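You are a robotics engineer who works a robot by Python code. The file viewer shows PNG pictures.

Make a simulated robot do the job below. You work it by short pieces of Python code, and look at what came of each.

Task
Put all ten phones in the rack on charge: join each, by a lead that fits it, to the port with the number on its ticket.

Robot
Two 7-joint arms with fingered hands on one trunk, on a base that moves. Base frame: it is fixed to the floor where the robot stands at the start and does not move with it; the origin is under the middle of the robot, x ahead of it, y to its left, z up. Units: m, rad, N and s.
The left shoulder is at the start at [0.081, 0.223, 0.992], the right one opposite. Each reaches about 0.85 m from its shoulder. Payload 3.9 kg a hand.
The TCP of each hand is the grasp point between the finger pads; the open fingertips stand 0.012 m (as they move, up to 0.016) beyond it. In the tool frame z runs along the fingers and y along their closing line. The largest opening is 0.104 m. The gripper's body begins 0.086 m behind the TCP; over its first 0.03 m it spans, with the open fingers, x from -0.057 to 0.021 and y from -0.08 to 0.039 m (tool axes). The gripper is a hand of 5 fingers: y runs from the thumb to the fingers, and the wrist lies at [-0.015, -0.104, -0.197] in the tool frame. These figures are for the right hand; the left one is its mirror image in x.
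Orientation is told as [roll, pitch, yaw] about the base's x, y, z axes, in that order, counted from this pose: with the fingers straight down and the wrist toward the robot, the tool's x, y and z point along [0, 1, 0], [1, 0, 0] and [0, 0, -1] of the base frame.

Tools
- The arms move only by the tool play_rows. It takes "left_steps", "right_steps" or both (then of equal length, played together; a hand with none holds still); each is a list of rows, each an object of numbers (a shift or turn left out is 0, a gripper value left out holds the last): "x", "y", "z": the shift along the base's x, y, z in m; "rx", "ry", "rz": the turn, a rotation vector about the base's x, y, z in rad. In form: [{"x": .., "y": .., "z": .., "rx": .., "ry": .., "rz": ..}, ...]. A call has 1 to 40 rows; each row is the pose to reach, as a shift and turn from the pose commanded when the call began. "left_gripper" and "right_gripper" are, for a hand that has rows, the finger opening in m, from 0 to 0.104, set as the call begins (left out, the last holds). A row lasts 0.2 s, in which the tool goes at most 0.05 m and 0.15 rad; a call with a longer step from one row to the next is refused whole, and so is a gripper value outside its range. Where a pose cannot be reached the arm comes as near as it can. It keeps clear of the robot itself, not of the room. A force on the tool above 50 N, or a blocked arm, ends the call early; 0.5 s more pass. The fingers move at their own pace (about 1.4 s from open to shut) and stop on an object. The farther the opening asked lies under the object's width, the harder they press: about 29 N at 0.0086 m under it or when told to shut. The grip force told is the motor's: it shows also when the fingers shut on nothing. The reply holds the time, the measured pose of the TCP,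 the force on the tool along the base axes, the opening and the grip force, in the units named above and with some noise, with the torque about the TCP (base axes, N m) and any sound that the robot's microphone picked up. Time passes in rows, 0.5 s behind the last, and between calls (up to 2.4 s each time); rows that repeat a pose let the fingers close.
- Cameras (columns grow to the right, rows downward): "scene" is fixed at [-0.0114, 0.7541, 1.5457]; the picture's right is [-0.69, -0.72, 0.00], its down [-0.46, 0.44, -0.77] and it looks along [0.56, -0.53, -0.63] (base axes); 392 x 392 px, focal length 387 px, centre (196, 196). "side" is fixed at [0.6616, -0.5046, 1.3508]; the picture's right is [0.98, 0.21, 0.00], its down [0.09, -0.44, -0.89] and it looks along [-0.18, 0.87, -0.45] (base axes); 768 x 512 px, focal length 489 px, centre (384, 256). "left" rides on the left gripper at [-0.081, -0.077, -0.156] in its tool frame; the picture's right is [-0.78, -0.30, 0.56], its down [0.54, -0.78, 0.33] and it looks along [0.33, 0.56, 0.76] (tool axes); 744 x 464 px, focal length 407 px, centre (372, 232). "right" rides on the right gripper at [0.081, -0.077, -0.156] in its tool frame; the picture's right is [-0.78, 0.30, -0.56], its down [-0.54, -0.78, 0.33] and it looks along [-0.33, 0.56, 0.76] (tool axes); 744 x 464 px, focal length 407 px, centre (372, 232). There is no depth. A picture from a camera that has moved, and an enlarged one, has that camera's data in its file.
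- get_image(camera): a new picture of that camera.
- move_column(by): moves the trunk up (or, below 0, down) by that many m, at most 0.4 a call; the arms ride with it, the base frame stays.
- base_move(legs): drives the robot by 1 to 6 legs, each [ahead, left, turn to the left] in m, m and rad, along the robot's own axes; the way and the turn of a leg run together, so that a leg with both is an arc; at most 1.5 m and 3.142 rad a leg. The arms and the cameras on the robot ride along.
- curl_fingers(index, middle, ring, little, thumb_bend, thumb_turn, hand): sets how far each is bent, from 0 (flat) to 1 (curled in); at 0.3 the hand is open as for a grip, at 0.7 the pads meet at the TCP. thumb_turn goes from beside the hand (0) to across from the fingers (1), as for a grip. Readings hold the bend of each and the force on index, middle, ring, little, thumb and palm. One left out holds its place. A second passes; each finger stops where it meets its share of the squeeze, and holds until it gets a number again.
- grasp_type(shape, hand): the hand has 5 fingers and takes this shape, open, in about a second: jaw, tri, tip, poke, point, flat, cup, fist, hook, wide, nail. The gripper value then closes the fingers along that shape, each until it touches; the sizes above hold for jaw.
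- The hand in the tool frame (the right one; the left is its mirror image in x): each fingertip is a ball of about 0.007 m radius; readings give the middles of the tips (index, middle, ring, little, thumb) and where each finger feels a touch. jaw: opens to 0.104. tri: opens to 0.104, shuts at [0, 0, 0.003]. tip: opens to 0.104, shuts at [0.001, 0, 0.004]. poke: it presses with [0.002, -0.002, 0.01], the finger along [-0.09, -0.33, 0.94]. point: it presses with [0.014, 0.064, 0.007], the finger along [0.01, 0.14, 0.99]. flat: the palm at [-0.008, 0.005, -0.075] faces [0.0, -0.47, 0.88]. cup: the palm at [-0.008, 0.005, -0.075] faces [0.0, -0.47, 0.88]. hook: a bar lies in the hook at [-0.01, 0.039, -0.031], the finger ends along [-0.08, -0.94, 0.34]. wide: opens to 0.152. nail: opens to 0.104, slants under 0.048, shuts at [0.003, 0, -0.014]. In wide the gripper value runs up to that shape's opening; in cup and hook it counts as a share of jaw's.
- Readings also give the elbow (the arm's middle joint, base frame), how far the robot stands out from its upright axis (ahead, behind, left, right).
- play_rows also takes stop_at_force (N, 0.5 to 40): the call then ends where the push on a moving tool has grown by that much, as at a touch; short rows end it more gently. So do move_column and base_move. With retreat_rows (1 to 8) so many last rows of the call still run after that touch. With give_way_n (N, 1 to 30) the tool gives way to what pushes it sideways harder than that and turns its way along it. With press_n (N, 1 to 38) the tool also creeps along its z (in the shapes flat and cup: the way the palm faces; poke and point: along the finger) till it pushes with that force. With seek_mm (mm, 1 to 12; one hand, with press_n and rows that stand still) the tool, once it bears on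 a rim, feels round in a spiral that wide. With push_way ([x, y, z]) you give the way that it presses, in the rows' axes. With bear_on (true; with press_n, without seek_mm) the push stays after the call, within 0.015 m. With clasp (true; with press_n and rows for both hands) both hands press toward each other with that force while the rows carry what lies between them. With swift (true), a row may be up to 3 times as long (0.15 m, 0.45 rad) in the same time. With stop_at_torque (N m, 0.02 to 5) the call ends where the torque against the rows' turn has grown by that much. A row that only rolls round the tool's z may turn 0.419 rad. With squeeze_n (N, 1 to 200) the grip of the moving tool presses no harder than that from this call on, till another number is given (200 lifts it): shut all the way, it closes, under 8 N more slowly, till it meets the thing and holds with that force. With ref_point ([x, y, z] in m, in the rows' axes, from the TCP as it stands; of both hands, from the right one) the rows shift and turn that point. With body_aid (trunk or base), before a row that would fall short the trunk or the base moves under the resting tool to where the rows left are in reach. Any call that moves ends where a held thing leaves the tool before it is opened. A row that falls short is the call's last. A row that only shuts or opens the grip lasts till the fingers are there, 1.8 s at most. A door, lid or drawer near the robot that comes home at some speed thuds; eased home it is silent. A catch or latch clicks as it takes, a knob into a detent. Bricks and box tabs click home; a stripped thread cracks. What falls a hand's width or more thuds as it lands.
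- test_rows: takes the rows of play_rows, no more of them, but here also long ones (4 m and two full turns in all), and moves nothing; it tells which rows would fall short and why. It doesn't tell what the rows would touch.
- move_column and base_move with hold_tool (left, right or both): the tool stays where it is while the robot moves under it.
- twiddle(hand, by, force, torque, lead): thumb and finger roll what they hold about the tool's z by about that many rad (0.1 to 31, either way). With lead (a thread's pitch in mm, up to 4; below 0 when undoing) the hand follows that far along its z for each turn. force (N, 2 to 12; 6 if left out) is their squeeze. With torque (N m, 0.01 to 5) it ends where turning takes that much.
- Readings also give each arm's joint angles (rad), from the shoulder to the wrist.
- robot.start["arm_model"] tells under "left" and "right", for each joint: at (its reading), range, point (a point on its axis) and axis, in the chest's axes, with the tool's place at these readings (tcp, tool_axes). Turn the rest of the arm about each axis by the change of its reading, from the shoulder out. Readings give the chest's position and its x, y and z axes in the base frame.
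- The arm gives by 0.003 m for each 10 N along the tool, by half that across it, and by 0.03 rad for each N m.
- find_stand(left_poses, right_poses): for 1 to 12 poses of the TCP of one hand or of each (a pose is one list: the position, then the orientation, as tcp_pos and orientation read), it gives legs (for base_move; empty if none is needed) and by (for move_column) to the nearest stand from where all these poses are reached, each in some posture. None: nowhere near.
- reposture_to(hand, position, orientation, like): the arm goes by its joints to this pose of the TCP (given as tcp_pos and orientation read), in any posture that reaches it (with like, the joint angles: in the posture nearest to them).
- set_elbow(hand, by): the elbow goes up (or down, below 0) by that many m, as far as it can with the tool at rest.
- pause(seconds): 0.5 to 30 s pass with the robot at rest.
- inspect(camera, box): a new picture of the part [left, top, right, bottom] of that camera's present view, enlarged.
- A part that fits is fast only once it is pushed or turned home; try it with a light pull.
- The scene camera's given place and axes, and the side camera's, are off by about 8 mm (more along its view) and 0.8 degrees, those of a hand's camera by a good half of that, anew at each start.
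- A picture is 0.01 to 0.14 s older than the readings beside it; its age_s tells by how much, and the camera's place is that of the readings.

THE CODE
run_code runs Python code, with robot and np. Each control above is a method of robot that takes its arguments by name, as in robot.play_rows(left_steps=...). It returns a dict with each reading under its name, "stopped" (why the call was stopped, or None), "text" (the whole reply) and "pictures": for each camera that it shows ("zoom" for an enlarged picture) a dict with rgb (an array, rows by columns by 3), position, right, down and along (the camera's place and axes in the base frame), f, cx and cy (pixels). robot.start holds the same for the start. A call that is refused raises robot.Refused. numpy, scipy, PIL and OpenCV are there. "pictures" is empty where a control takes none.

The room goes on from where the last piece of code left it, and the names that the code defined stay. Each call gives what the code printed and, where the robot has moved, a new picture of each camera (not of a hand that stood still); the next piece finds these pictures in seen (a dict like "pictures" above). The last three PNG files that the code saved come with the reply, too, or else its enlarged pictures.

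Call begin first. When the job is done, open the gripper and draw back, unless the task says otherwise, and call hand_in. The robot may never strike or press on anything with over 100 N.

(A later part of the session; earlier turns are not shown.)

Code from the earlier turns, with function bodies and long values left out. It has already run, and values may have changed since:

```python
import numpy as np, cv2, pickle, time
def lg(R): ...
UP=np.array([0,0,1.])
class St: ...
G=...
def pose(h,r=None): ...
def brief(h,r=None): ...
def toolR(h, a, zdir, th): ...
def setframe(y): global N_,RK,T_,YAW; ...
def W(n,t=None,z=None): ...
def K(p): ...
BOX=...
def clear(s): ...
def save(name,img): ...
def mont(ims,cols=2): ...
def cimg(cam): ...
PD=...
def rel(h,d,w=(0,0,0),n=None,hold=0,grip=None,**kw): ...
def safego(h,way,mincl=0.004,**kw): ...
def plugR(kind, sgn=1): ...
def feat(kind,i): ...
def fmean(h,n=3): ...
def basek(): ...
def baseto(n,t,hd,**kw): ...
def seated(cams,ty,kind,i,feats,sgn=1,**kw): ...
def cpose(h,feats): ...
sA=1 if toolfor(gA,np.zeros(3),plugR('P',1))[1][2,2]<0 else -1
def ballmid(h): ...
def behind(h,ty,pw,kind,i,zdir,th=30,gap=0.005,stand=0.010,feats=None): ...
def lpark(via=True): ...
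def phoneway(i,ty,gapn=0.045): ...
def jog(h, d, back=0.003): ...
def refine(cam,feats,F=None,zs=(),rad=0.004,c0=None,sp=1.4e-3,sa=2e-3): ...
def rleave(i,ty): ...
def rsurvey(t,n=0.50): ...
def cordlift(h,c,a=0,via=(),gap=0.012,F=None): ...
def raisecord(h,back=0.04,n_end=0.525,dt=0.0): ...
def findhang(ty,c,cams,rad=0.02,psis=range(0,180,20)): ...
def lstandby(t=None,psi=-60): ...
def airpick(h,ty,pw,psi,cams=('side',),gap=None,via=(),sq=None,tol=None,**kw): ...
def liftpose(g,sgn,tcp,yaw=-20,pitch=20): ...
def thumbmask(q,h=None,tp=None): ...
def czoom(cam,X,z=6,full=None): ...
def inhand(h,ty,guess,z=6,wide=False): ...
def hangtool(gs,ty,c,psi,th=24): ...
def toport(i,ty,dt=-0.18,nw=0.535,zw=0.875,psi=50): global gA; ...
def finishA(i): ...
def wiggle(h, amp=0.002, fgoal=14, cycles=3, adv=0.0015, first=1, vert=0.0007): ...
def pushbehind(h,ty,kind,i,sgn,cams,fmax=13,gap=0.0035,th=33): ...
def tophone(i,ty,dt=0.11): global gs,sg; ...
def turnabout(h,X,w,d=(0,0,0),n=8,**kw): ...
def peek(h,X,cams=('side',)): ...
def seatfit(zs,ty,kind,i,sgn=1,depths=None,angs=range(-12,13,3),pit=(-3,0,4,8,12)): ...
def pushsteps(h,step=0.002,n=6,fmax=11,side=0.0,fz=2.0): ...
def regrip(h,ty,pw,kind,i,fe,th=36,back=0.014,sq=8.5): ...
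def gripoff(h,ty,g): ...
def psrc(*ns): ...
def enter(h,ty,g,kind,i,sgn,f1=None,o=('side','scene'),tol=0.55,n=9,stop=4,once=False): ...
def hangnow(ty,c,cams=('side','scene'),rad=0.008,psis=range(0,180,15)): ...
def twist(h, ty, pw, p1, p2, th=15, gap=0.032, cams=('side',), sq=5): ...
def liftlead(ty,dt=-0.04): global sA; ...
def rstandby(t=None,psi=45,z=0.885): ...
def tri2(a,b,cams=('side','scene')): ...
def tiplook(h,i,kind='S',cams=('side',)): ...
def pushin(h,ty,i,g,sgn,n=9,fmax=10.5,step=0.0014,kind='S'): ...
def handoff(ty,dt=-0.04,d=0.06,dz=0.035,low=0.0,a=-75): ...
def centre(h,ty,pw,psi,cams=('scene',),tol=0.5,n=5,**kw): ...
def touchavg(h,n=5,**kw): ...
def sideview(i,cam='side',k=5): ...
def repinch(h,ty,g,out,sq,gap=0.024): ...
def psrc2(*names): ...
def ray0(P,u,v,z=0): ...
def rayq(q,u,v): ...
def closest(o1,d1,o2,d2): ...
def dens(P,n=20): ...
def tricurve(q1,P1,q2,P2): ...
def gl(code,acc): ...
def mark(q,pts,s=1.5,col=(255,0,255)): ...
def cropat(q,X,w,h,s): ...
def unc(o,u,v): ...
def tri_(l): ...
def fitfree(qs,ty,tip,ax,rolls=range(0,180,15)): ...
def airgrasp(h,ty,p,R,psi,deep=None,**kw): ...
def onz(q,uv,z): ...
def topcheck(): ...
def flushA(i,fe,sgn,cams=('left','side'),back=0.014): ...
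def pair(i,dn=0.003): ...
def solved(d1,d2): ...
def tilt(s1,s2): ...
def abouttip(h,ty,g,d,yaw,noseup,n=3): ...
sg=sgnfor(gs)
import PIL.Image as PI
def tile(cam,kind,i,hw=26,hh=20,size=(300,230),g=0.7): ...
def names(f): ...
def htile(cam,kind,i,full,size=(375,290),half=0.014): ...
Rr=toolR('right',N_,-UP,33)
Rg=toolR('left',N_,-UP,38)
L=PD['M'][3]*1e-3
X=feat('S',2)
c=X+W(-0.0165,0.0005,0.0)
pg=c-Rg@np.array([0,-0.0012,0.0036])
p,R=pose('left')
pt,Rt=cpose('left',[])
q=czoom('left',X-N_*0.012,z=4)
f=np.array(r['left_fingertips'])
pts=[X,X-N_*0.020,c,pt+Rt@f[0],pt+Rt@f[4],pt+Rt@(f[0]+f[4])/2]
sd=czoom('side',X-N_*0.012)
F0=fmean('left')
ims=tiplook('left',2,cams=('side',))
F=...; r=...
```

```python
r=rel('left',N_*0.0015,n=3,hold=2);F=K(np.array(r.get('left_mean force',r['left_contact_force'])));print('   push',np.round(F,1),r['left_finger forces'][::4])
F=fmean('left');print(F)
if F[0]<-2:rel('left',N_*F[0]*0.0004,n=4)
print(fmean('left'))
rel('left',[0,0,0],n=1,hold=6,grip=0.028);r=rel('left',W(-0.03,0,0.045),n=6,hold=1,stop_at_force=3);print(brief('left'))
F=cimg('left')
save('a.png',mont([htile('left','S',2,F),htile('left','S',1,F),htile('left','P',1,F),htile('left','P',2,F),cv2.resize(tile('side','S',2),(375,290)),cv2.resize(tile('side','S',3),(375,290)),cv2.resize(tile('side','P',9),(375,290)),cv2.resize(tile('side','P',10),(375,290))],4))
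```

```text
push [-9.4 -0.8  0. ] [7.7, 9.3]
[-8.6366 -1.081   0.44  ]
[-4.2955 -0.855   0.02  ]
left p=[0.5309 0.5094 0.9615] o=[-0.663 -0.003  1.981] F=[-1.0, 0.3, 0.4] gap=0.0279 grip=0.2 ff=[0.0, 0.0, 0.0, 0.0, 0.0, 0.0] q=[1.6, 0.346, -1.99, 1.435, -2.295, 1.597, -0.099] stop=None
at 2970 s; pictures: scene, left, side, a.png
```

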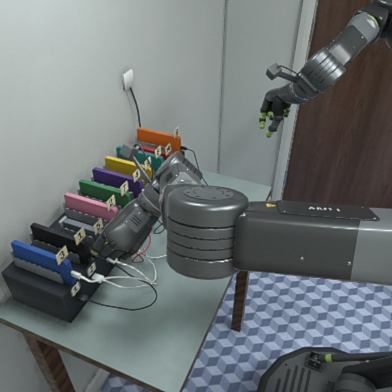

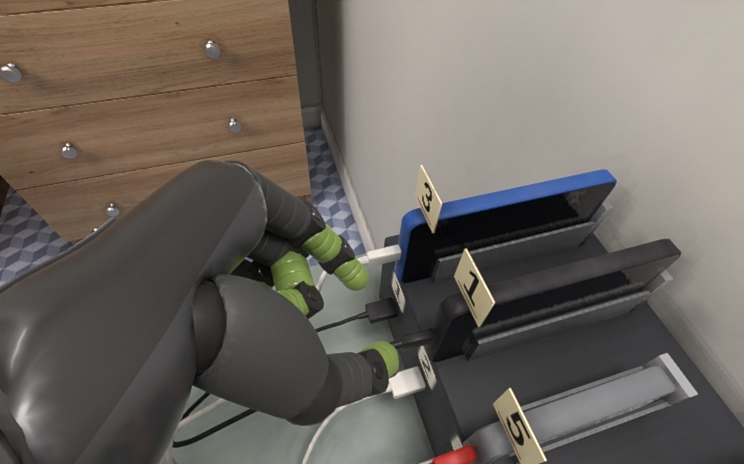

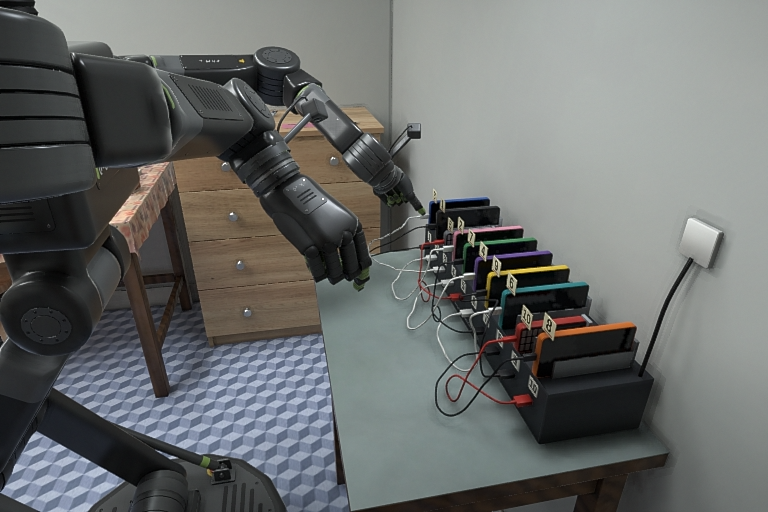

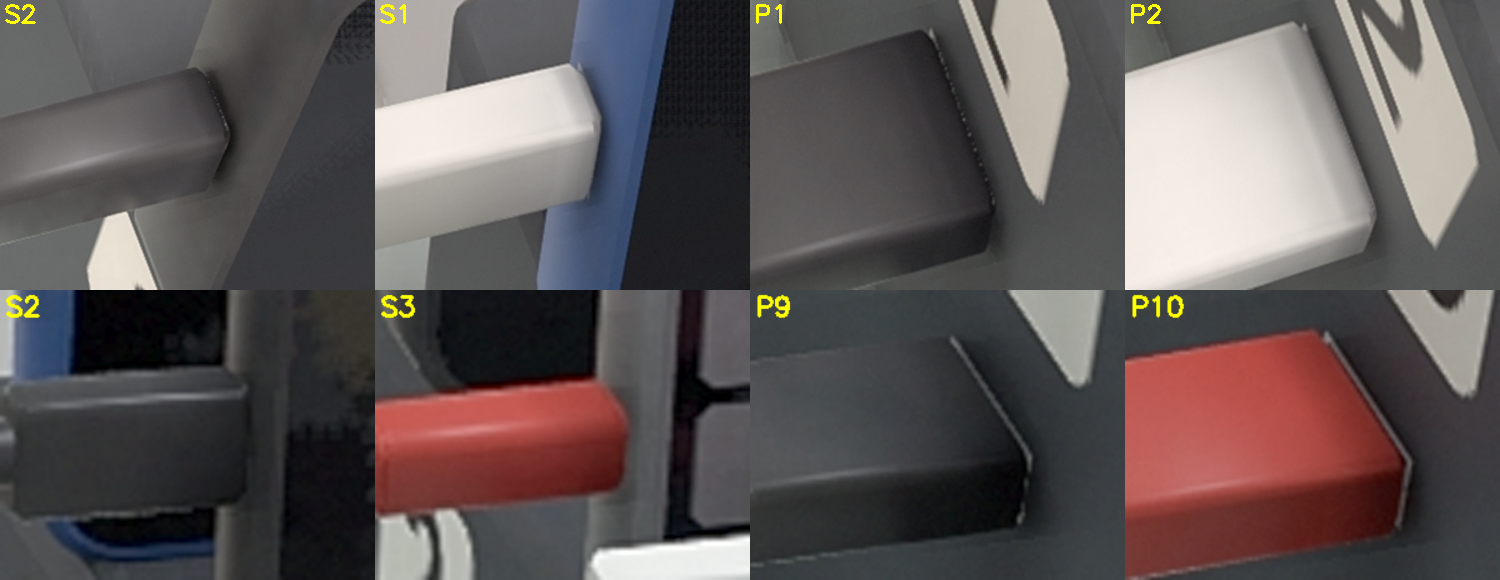

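```python
p,R=pose('left')
r=safego('left',[(W(0.64,0.26,1.02),R),(W(0.52,0.27,1.06),toolR('left',N_*0.9-T_*0.4,-UP,28))],hold=1);print(brief('left'))
p,R=pose('right')
r=safego('right',[(W(0.42,-0.13,1.07),R)],hold=1);print(brief('right'))
print(G.r['stands out'],basek())
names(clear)
```

```text
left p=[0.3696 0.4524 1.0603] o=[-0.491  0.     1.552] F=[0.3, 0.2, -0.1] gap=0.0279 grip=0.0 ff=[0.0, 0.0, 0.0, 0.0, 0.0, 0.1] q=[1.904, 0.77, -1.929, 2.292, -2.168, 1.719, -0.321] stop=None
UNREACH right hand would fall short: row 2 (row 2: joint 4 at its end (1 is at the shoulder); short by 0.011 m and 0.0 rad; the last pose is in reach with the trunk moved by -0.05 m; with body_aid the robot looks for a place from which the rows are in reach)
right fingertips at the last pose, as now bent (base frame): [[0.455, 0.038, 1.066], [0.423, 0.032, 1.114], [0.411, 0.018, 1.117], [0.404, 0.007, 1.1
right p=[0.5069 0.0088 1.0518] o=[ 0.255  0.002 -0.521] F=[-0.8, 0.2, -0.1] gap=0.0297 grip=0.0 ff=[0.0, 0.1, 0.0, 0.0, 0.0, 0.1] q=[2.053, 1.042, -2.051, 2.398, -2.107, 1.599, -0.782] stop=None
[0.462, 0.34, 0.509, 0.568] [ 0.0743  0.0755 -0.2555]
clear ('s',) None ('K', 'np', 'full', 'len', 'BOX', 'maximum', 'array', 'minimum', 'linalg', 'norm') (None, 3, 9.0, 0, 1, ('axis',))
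at 2972 s; pictures: scene, left, side
```

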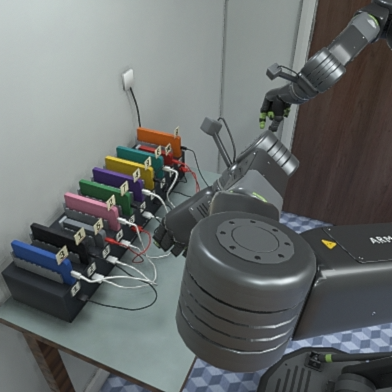

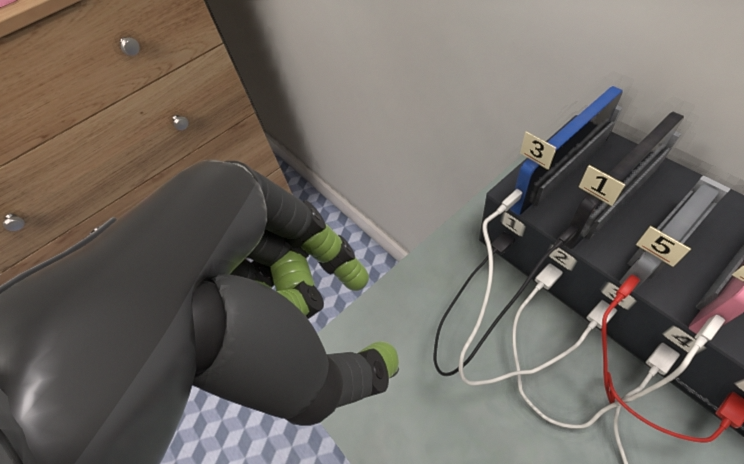

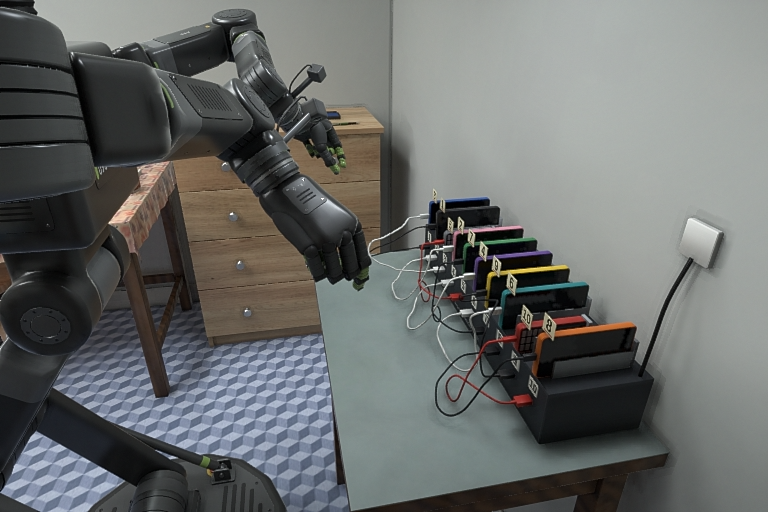

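```python
q=cimg('right')
for uv in [(412,177),(455,222),(305,228)]:
    print(K(ray0(q,*uv,0.0)) if False else K(np.array(q['position'])+rayq(q,*uv)[1]*(-np.array(q['position'])[2]/rayq(q,*uv)[1][2])))
print(BOX)
print(K(np.array(G.r['right_elbow'])),K(np.array(G.r['left_elbow'])))
PI.fromarray(q['rgb']).save('a.png')
```

```text
[ 0.949  -1.2036  0.    ]
[ 0.6968 -1.2504  0.    ]
[ 0.9218 -0.6704  0.    ]
[([0.45, np.float64(-0.3169381550365912), 0.0], [0.93, np.float64(0.4070618449634088), 0.7789]), ([np.float64(0.7353217094549055), np.float64(-0.26493815503659124), 0.775], [0.91, np.float64(0.35506184496340876), 0.876]), ([np.float64(0.7313217094549055), np.float64(-0.23493815503659124), 0.87], [0.91, np.float64(0.32506184496340884), 0.949]), ([np.float64(0.7393217094549055), np.float64(-0.2419381550365912), 0.94], [0.75, np.float64(0.33206184496340874), 0.977]), ([0.93, -3, 0], [2, 3, 3])]
[ 0.2522 -0.423   1.3022] [0.3286 0.5099 1.2995]
at 2972 s; pictures: a.png
```

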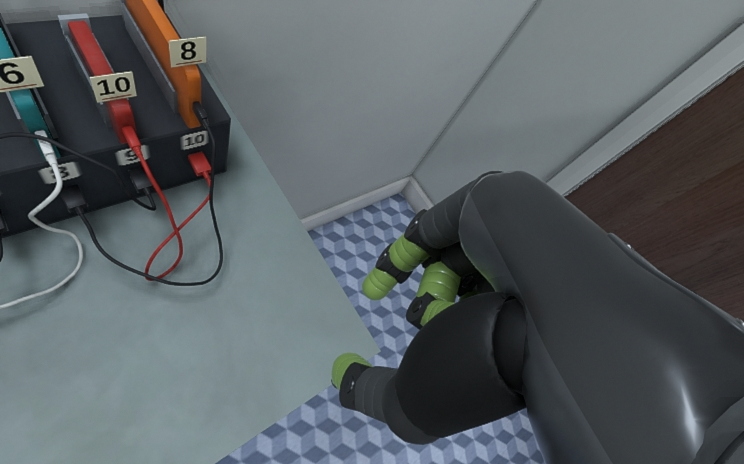

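```python
p,R=pose('right')
r=safego('right',[(W(0.47,-0.22,0.98),R)],hold=1)
r=baseto(0.075,-0.33,0)
Rg=toolR('left',N_,-UP,33)
r=safego('left',[(W(0.56,-0.2,1.03),toolR('left',N_*0.95-T_*0.3,-UP,30)),(W(0.63,-0.225,0.95),Rg)],hold=1);print(brief('left'))
q1=cimg('left')
sc=robot.inspect(camera='scene',box=[140,130,230,220])['pictures']['zoom']
save('a.png',mont([cv2.resize(sc['rgb'],(744,744),interpolation=cv2.INTER_CUBIC)],1))
```

```text
base [ 0.079 -0.338 -0.026] None []
left p=[0.6662 0.0437 0.9492] o=[-0.575  0.     1.975] F=[-0.1, 0.3, -0.6] gap=0.0279 grip=0.0 ff=[0.0, 0.0, 0.0, 0.0, 0.0, 0.0] q=[1.567, 0.222, -1.939, 1.517, -2.199, 1.756, -0.017] stop=None
at 2979 s; pictures: scene, right, left, side, a.png
```

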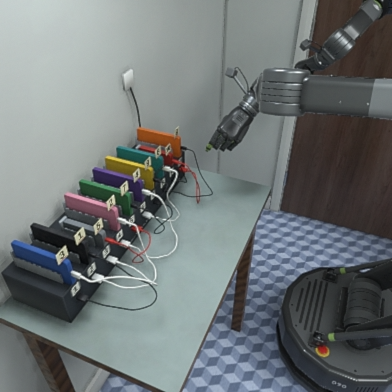

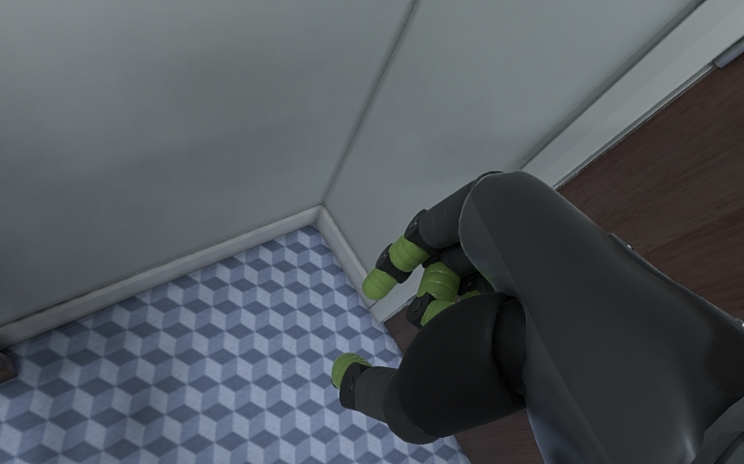

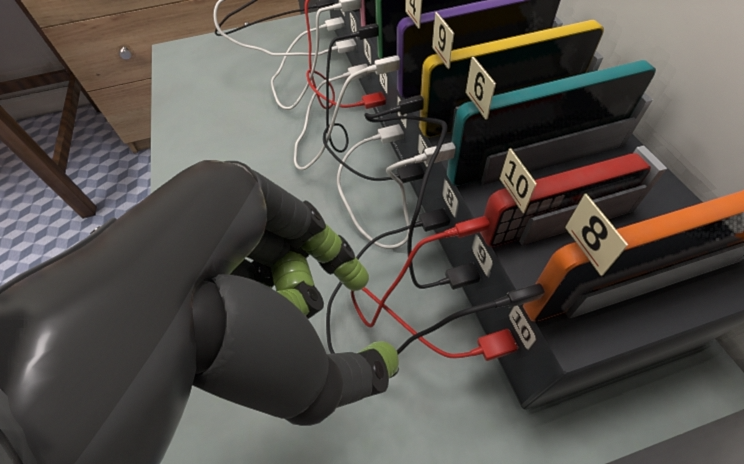

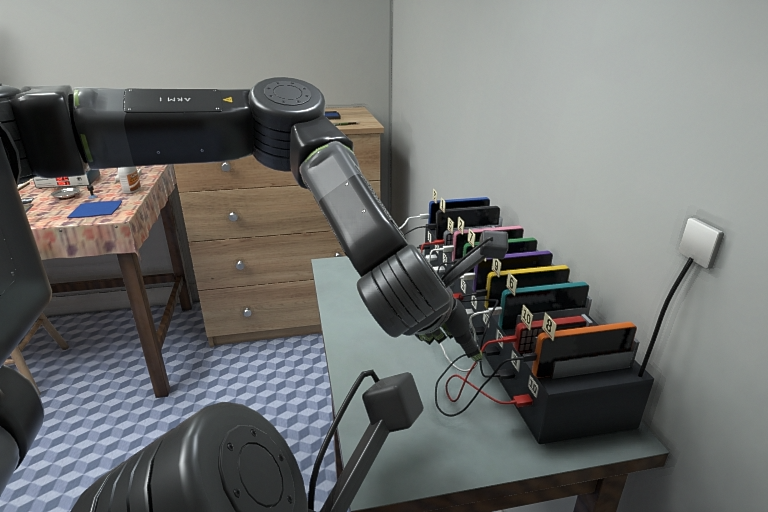

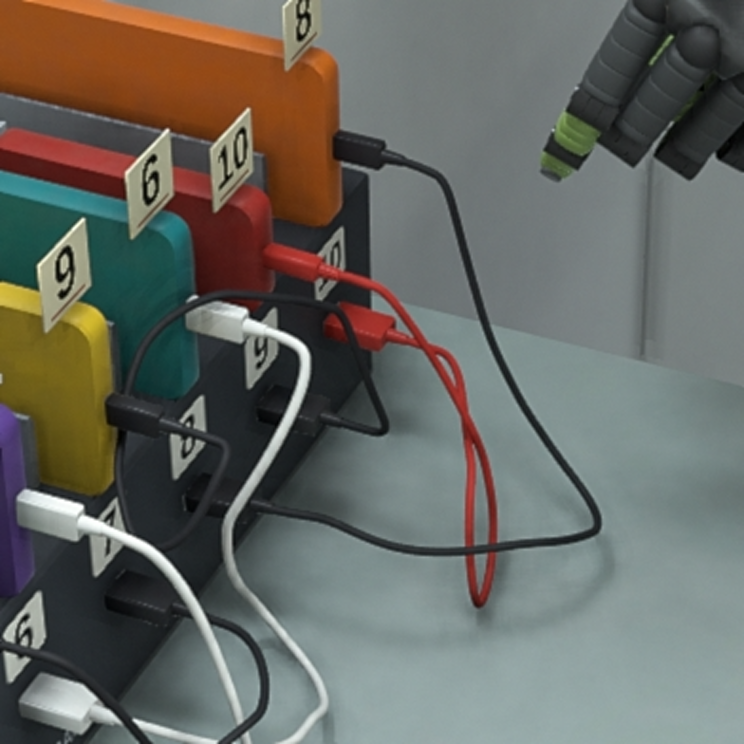

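```python
rel('left',[0,0,0],n=1,hold=3,grip=0.018)
r=safego('left',[(W(0.64,-0.285,0.94),Rg),(W(0.665,-0.285,0.875),Rg)],hold=1);print(brief('left'))
p,R=pose('left');r=rel('left',W(0.686,-0.282,0.848)-p,n=6,hold=1,stop_at_force=2);print(brief('left'))
p,R=pose('left');r=rel('left',W(0.688,-0.226,0.848)-p,n=12,hold=1,stop_at_force=2);print(brief('left'))
sc=robot.inspect(camera='scene',box=[140,130,230,220])['pictures']['zoom'];sd=robot.inspect(camera='side',box=[410,320,560,430])['pictures']['zoom']
save('a.png',mont([cv2.resize(sc['rgb'],(512,512),interpolation=cv2.INTER_CUBIC),sd['rgb'][:,128:640]],2))
```

```text
left p=[ 0.7263 -0.0006  0.8739] o=[-0.573  0.001  1.97 ] F=[-0.3, -1.0, -1.1] gap=0.0201 grip=0.1 ff=[0.0, 0.1, 0.1, 0.0, 0.0, 0.0] q=[1.365, -0.047, -1.929, 1.037, -2.297, 1.63, -0.12] stop=None
left p=[0.741  0.0108 0.85  ] o=[-0.577 -0.004  1.981] F=[-0.1, 1.0, 0.4] gap=0.0201 grip=0.0 ff=[0.0, 0.0, 0.0, 0.0, 0.1, 0.0] q=[1.234, -0.077, -1.761, 0.864, -2.505, 1.607, -0.241] stop=None
left p=[0.7205 0.0642 0.8483] o=[-0.577 -0.006  1.981] F=[1.0, -1.2, -0.1] gap=0.0201 grip=0.1 ff=[0.0, 0.0, 0.1, 0.0, 0.0, 0.0] q=[1.251, 0.089, -1.777, 1.026, -2.508, 1.592, -0.225] stop=None
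at 2987 s; pictures: scene, left, side, a.png
```

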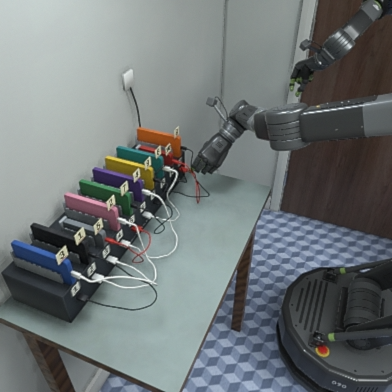

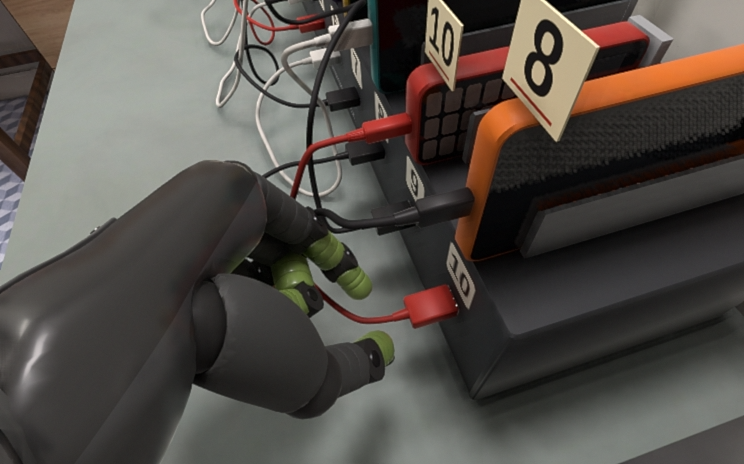

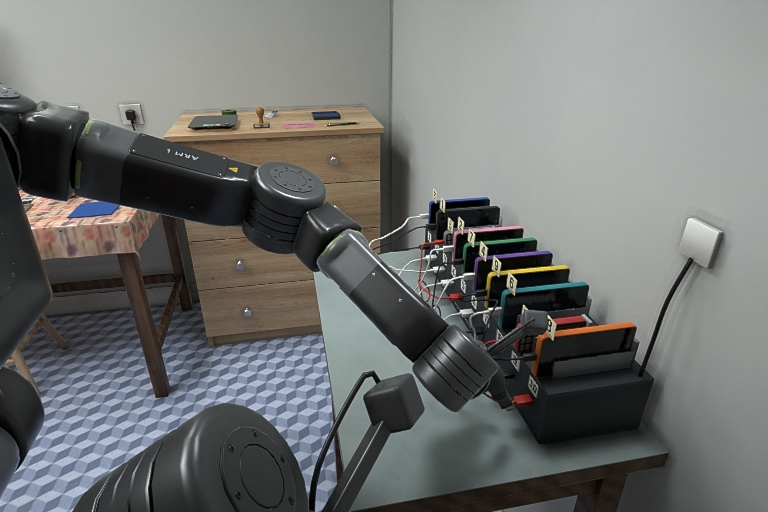

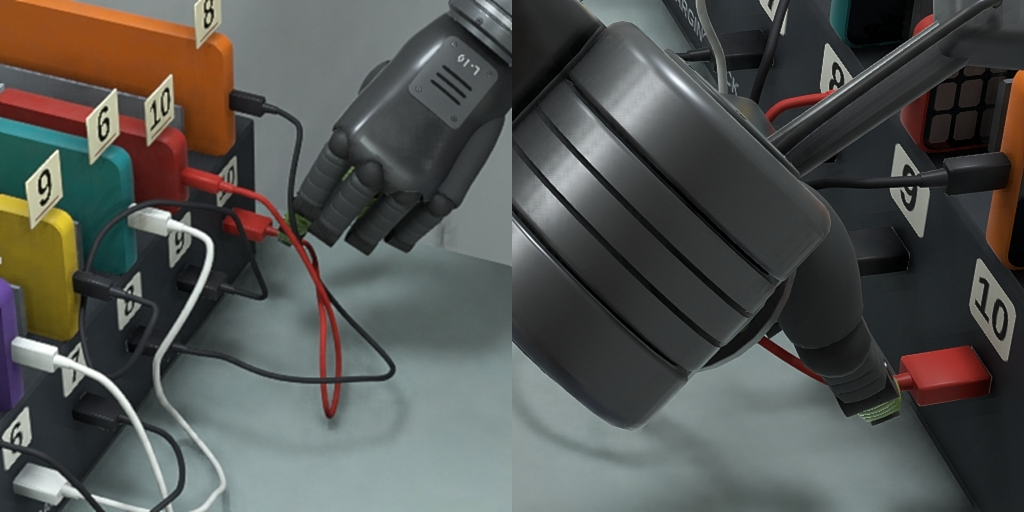

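```python
pw=seated(['left','side'],'A','P',10,[],sgn=sA,depths=np.arange(0.007,0.0096,0.0008),angs=(-4,0,4),pit=(-3,0,3))
before=tiplook('left',10,'P',cams=('side',))
p,R=pose('left');r=rel('left',W(0.694,-0.226,0.837)-p,n=5,hold=1,stop_at_force=2);print(brief('left'))
pw=(feat('P',10)-N_*0.0005,plugR('P',sA))
e=behind('left','A',pw,'P',10,-UP,th=33,gap=0.0035,feats=[])
print(brief('left'))
pt,Rt=cpose('left',[]);X=feat('P',10)
q=czoom('left',X-N_*0.018,z=4);f=np.array(G.r['left_fingertips'])
pts=[X,X-N_*0.024,pt+Rt@f[0],pt+Rt@f[4],pt+Rt@(f[0]+f[4])/2]
sd=czoom('side',X-N_*0.018)
save('b.png',mont([mark(q,pts,1.0),mark(sd,pts,1.0)[:464,:744]],2))
```

```text
refine kept ([], 0, None)
seated? tip n,t,z [ 7.6  0.2 -0.3]  roll,pitchdown,yaw [-1.5  3.4  4.1] of 9 inl 0.65 score 10.0
left p=[0.7287 0.0667 0.8355] o=[-0.577 -0.006  1.981] F=[-0.2, 0.5, 0.0] gap=0.0201 grip=0.0 ff=[0.1, 0.1, 0.0, 0.0, 0.1, 0.0] q=[1.23, 0.052, -1.784, 0.937, -2.513, 1.545, -0.243] stop=None
refine kept ([], 0, None)
refine kept ([], 0, None)
off [-3.1 -0.   0.1]
gap 0.0051 [0.0, 0.1] [[-0.0014, 0.0075, 0.0037], [-0.0006, -0.0104, 0.0026]]
  ! ["stopped in row 8 (left hand): the force on the tool changed by as much as was asked; the commanded pose now lies on the row's line, as far along as the tool got"]
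refine kept ([], 0, None)
balls at [-33.    0.3   1. ] True [[-0.0007, 0.0018, 0.0051], None, None, None, [0.0003, -0.002, 0.0045]]
left p=[0.7314 0.0703 0.8362] o=[-0.582  0.002  1.974] F=[-1.4, 0.7, 0.6] gap=0.0028 grip=8.0 ff=[4.3, 0.1, 0.0, 0.1, 3.2, 0.0] q=[1.234, 0.054, -1.784, 0.922, -2.513, 1.52, -0.257] stop=stopped in row 8 (left hand): the force on the tool changed by as much as was asked; the commanded pose now lies on the row's line, as far along as the tool got
refine kept ([], 0, None)
at 2995 s; pictures: scene, left, side, a.png, b.png
```

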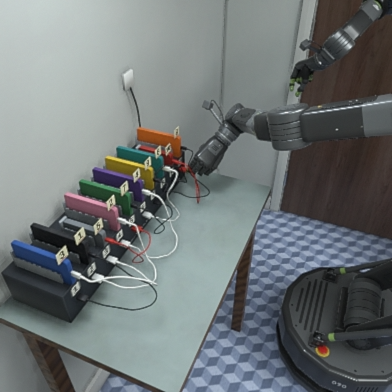

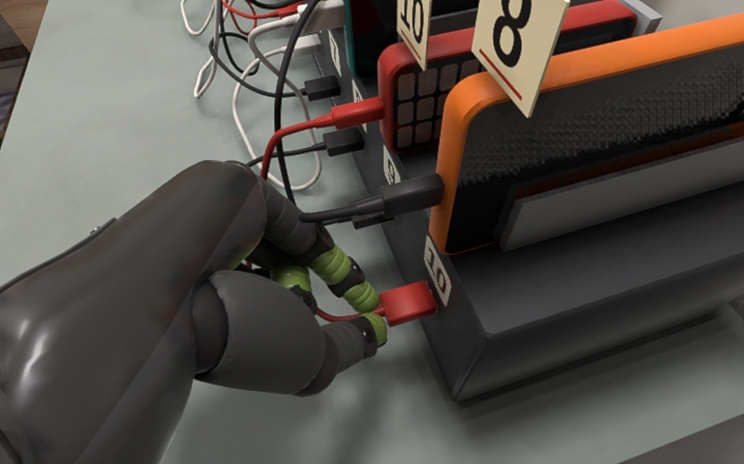

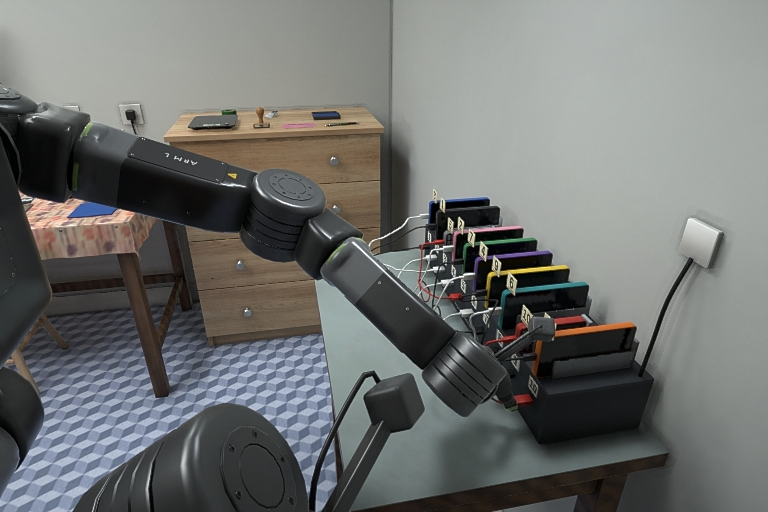

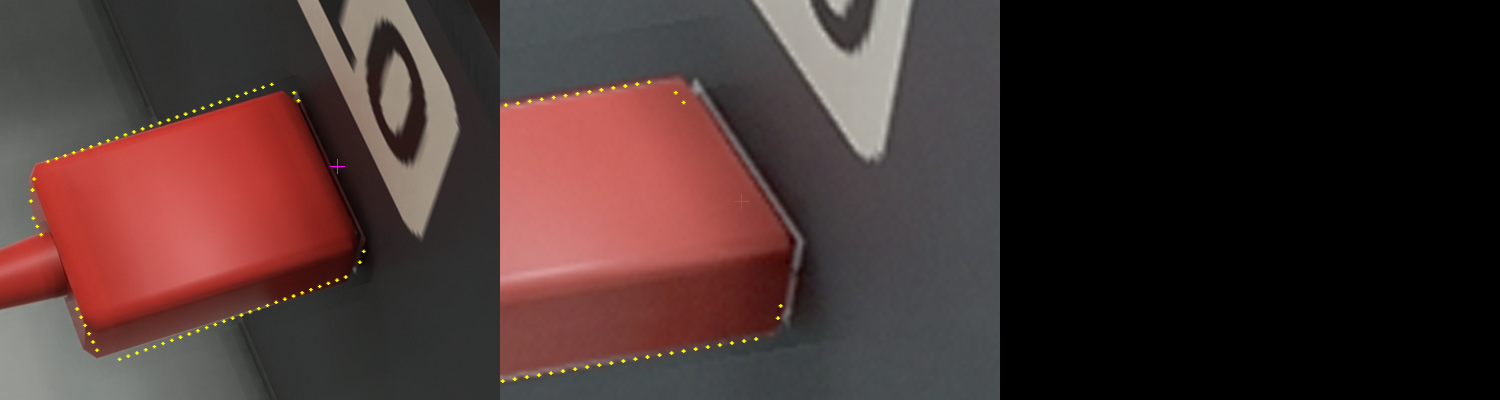

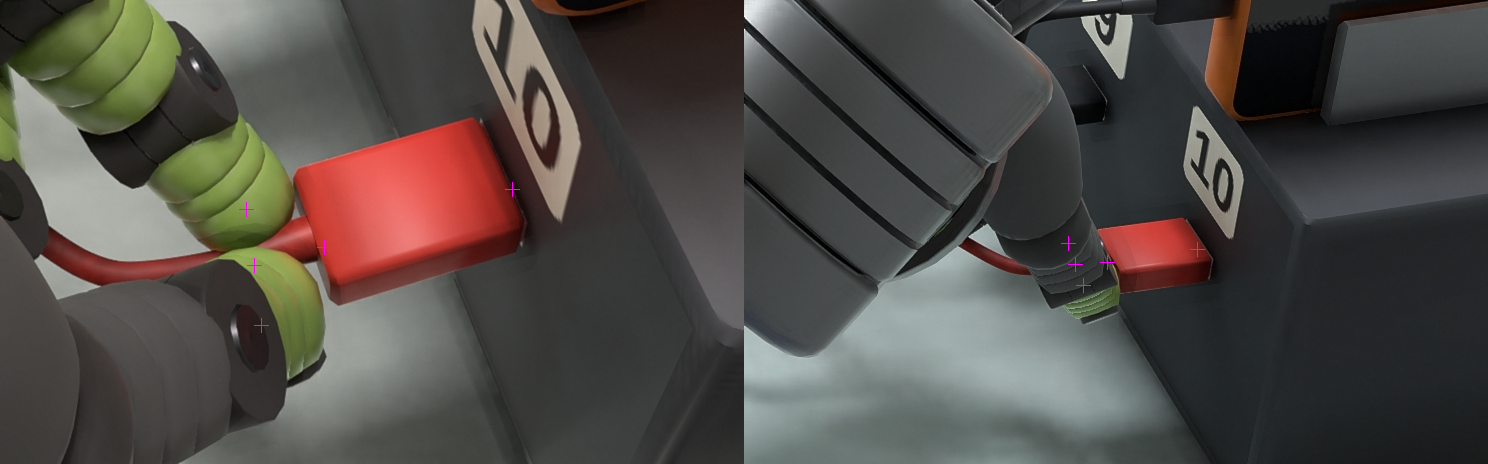

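```python
rel('left',W(0.0004,0,-0.0008),n=3,hold=1)
for k in range(6):
    r=rel('left',N_*(0.0025 if k<2 else 0.0016),n=4,hold=2);F=K(np.array(r.get('left_mean force',r['left_contact_force'])));print('   push',np.round(F,1),r['left_finger forces'][::4])
    if F[0]<-9.5 or r['stopped']:break
save('a.png',mont(before+tiplook('left',10,'P',cams=('side',)),2))
```

```text
push [-2.4  0.3  0.1] [2.5, 0.7]
   push [-6.7  0.9  0.3] [5.9, 1.5]
   push [-7.8  1.2  0.4] [7.0, 1.6]
   push [-11.6   1.    0.2] [9.8, 1.9]
at 3001 s; pictures: scene, left, side, a.png
```

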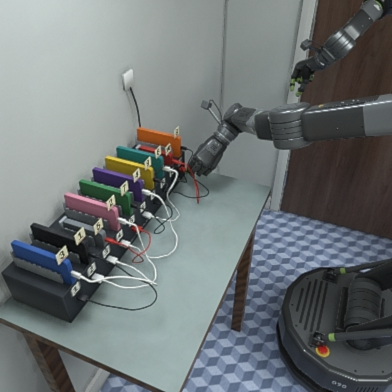

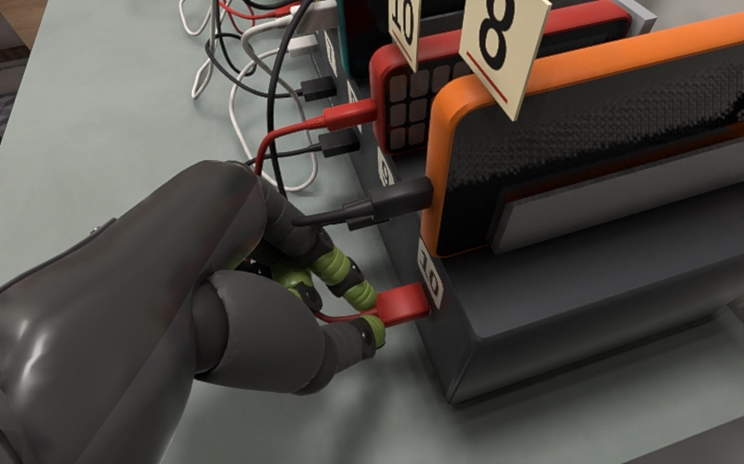

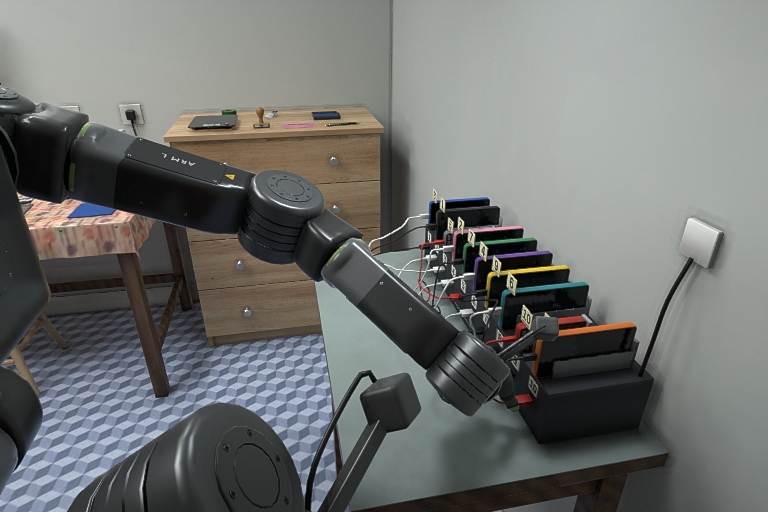

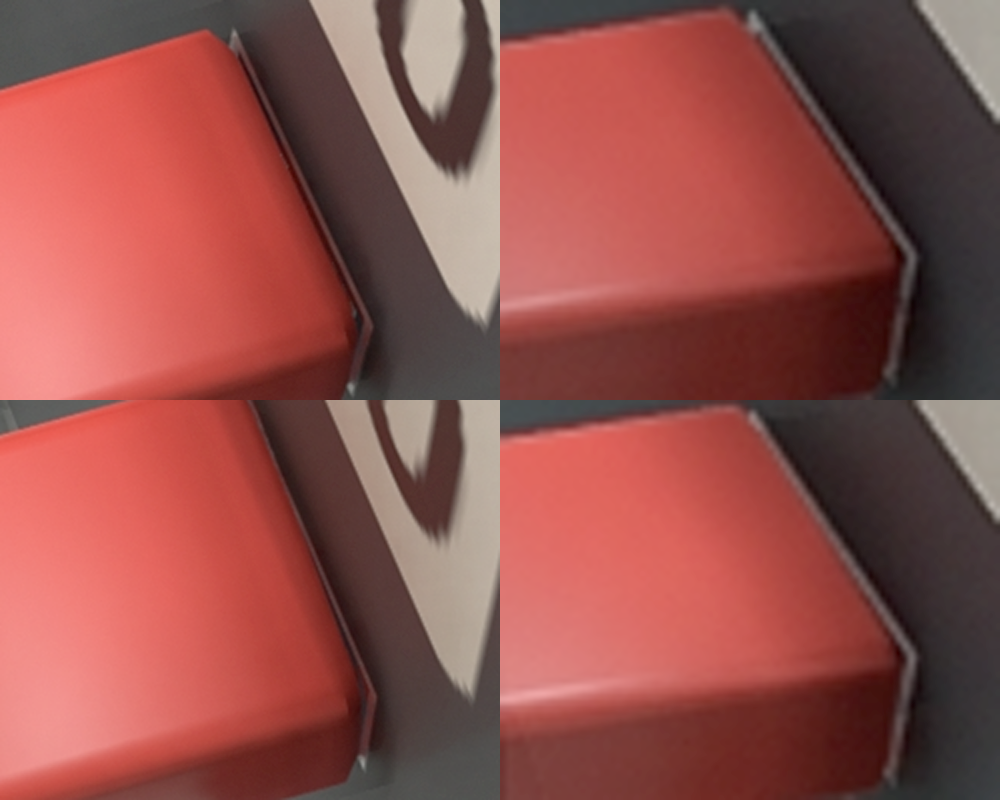

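```python
ims=[]
for k in range(3):
    r=rel('left',W(-0.0001,-0.0009,0.0002),n=4,hold=2);F=K(np.array(r.get('left_mean force',r['left_contact_force'])));print('   push',np.round(F,1),r['left_finger forces'][::4])
    ims+=tiplook('left',10,'P',cams=('side',))
    if F[1]>3.5:break
save('a.png',mont(ims[0::2]+ims[1::2],len(ims)//2))
```

```text
push [-11.4   1.2   0.5] [10.5, 1.5]
   push [-11.1   2.1   0.2] [11.0, 1.0]
   push [-10.8   2.5   0.5] [11.1, 0.7]
at 3005 s; pictures: scene, side, a.png
```

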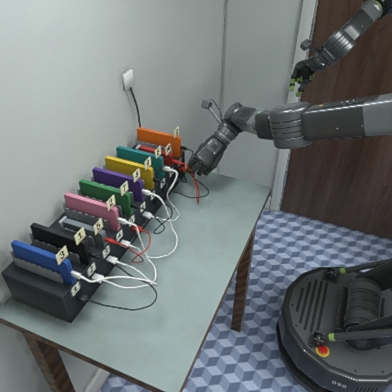

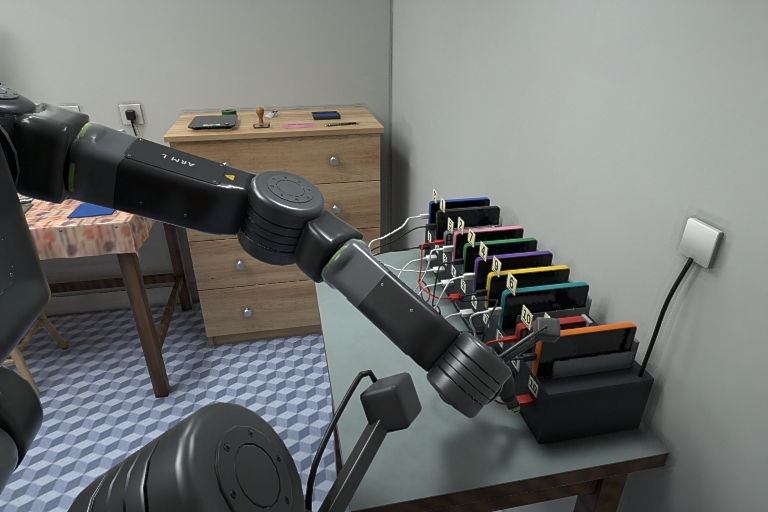

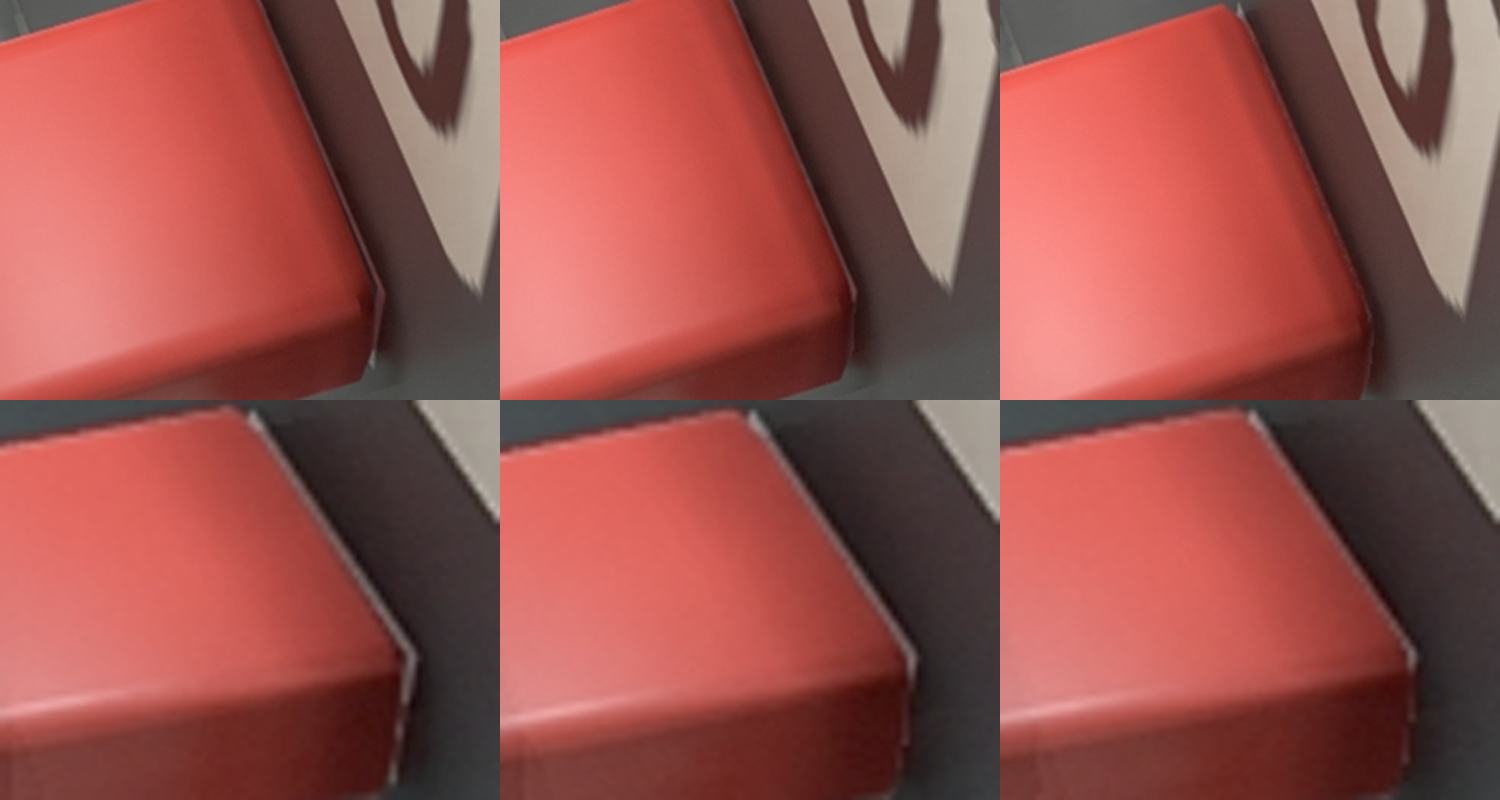

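```python
r=rel('left',W(0,0.0002,0.0007),n=3,hold=2);F=K(np.array(r.get('left_mean force',r['left_contact_force'])));print('   push',np.round(F,1))
rel('left',W(-0.0045,0.001,0),n=4,hold=1)
rel('left',W(-0.001,0.001,0),n=1,hold=5,grip=0.018)
p,R=pose('left');print(K(p),brief('left'))
r=rel('left',W(0.688,-0.226,0.850)-p,n=7,hold=1,stop_at_force=2);print(brief('left'))
im=tiplook('left',10,'P',cams=('side',))
p,R=pose('left');r=rel('left',W(0.684,-0.285,0.851)-p,n=12,hold=1,stop_at_force=2);print(brief('left'))
sc=robot.inspect(camera='scene',box=[140,130,230,220])['pictures']['zoom']
save('a.png',mont(im+[cv2.resize(sc['rgb'],(500,400),interpolation=cv2.INTER_CUBIC)],3))
```

```text
push [-10.2   1.9   0.9]
[ 0.7026 -0.2244  0.8368] left p=[0.7342 0.0709 0.8368] o=[-0.581  0.     1.971] F=[-0.12, -0.07, 0.14] gap=0.0185 grip=0.1 ff=[0.1, 0.1, 0.1, 0.1, 0.0, 0.1] q=[1.236, 0.049, -1.784, 0.909, -2.51, 1.517, -0.26] stop=None
left p=[0.7236 0.0629 0.85  ] o=[-0.581  0.     1.971] F=[0.5, -1.2, -0.6] gap=0.0184 grip=0.1 ff=[0.0, 0.1, 0.0, 0.0, 0.0, 0.1] q=[1.258, 0.093, -1.78, 1.037, -2.503, 1.585, -0.223] stop=None
left p=[0.7397 0.0073 0.8508] o=[-0.58   0.     1.973] F=[0.5, -0.5, 0.6] gap=0.0184 grip=0.1 ff=[0.1, 0.1, 0.0, 0.0, 0.0, 0.0] q=[1.243, -0.072, -1.778, 0.888, -2.489, 1.606, -0.225] stop=None
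at 3013 s; pictures: scene, left, side, a.png
```

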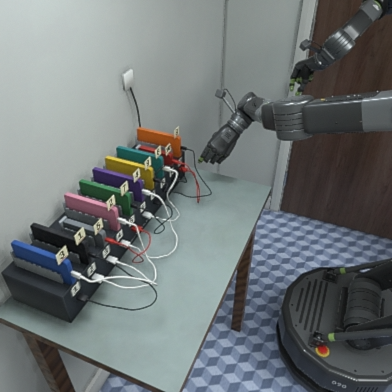

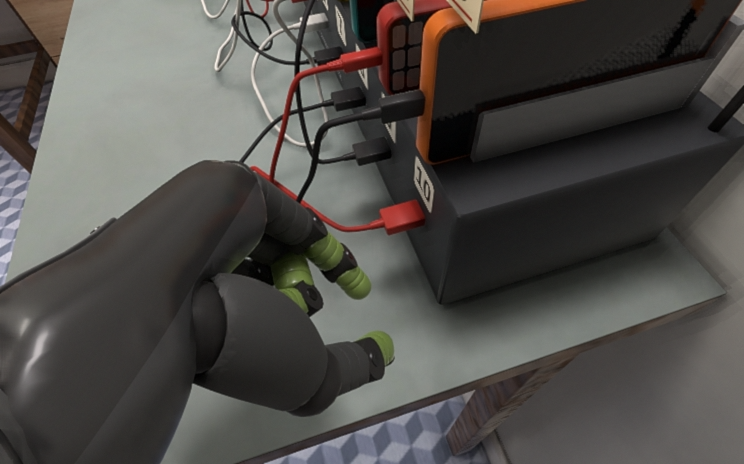

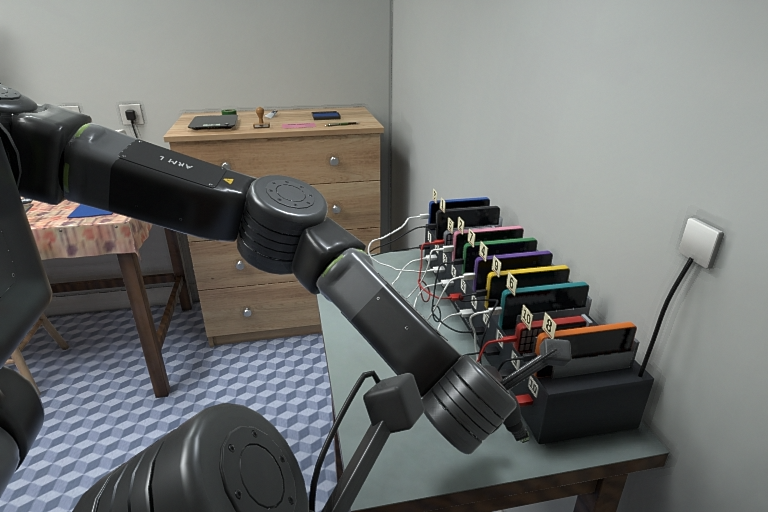

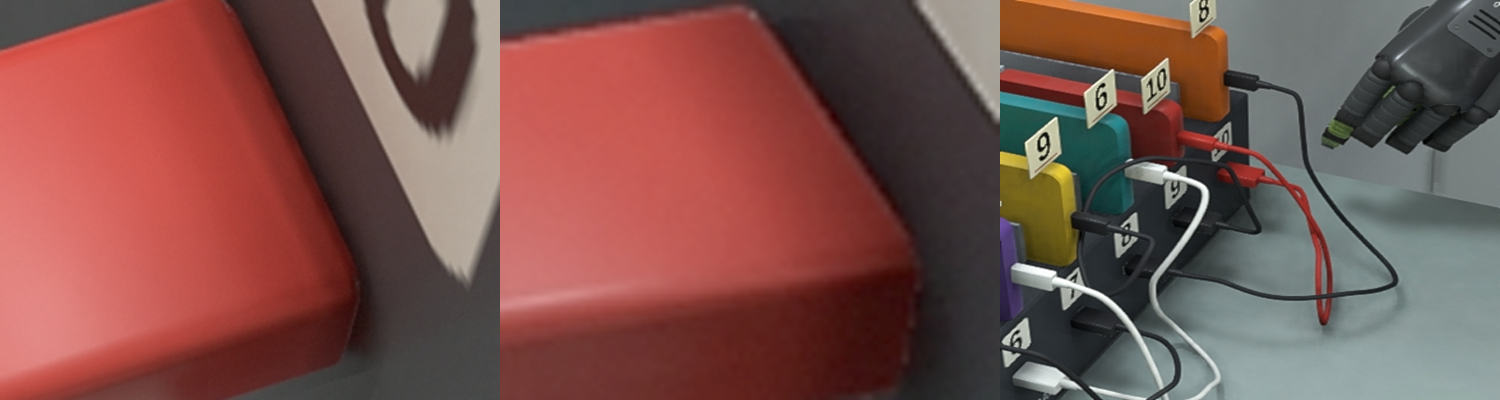

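```python
p,R=pose('left')
r=safego('left',[(W(0.64,-0.29,0.92),R),(W(0.60,-0.27,1.0),R),(W(0.50,-0.10,1.06),toolR('left',N_*0.8-T_*0.6,-UP,25))],hold=1);print(brief('left'))
ql=cimg('left')
r=baseto(0.075,-0.02,0)
print(brief('left'));print(brief('right'))
```

```text
left p=[0.5021 0.1066 1.061 ] o=[-0.437  0.002  1.336] F=[0.0, -0.1, 0.6] gap=0.0184 grip=0.1 ff=[0.0, 0.0, 0.1, 0.1, 0.1, 0.0] q=[2.054, 1.002, -2.079, 2.382, -2.224, 1.492, -0.63] stop=None
base [ 0.074 -0.021 -0.599] None []
left p=[0.3776 0.393  1.0599] o=[-0.439  0.003  1.328] F=[0.4, -1.1, -0.2] gap=0.0184 grip=0.0 ff=[0.1, 0.0, 0.0, 0.1, 0.0, 0.0] q=[2.054, 1.0, -2.077, 2.381, -2.222, 1.492, -0.63] stop=None
right p=[ 0.5548 -0.1044  0.9794] o=[ 0.256  0.001 -0.527] F=[0.1, 0.0, 0.0] gap=0.0297 grip=0.1 ff=[0.0, 0.1, 0.1, 0.0, 0.0, 0.0] q=[1.883, 1.117, -2.161, 2.367, -2.37, 1.487, -0.763] stop=None
at 3020 s; pictures: scene, right, left, side
```

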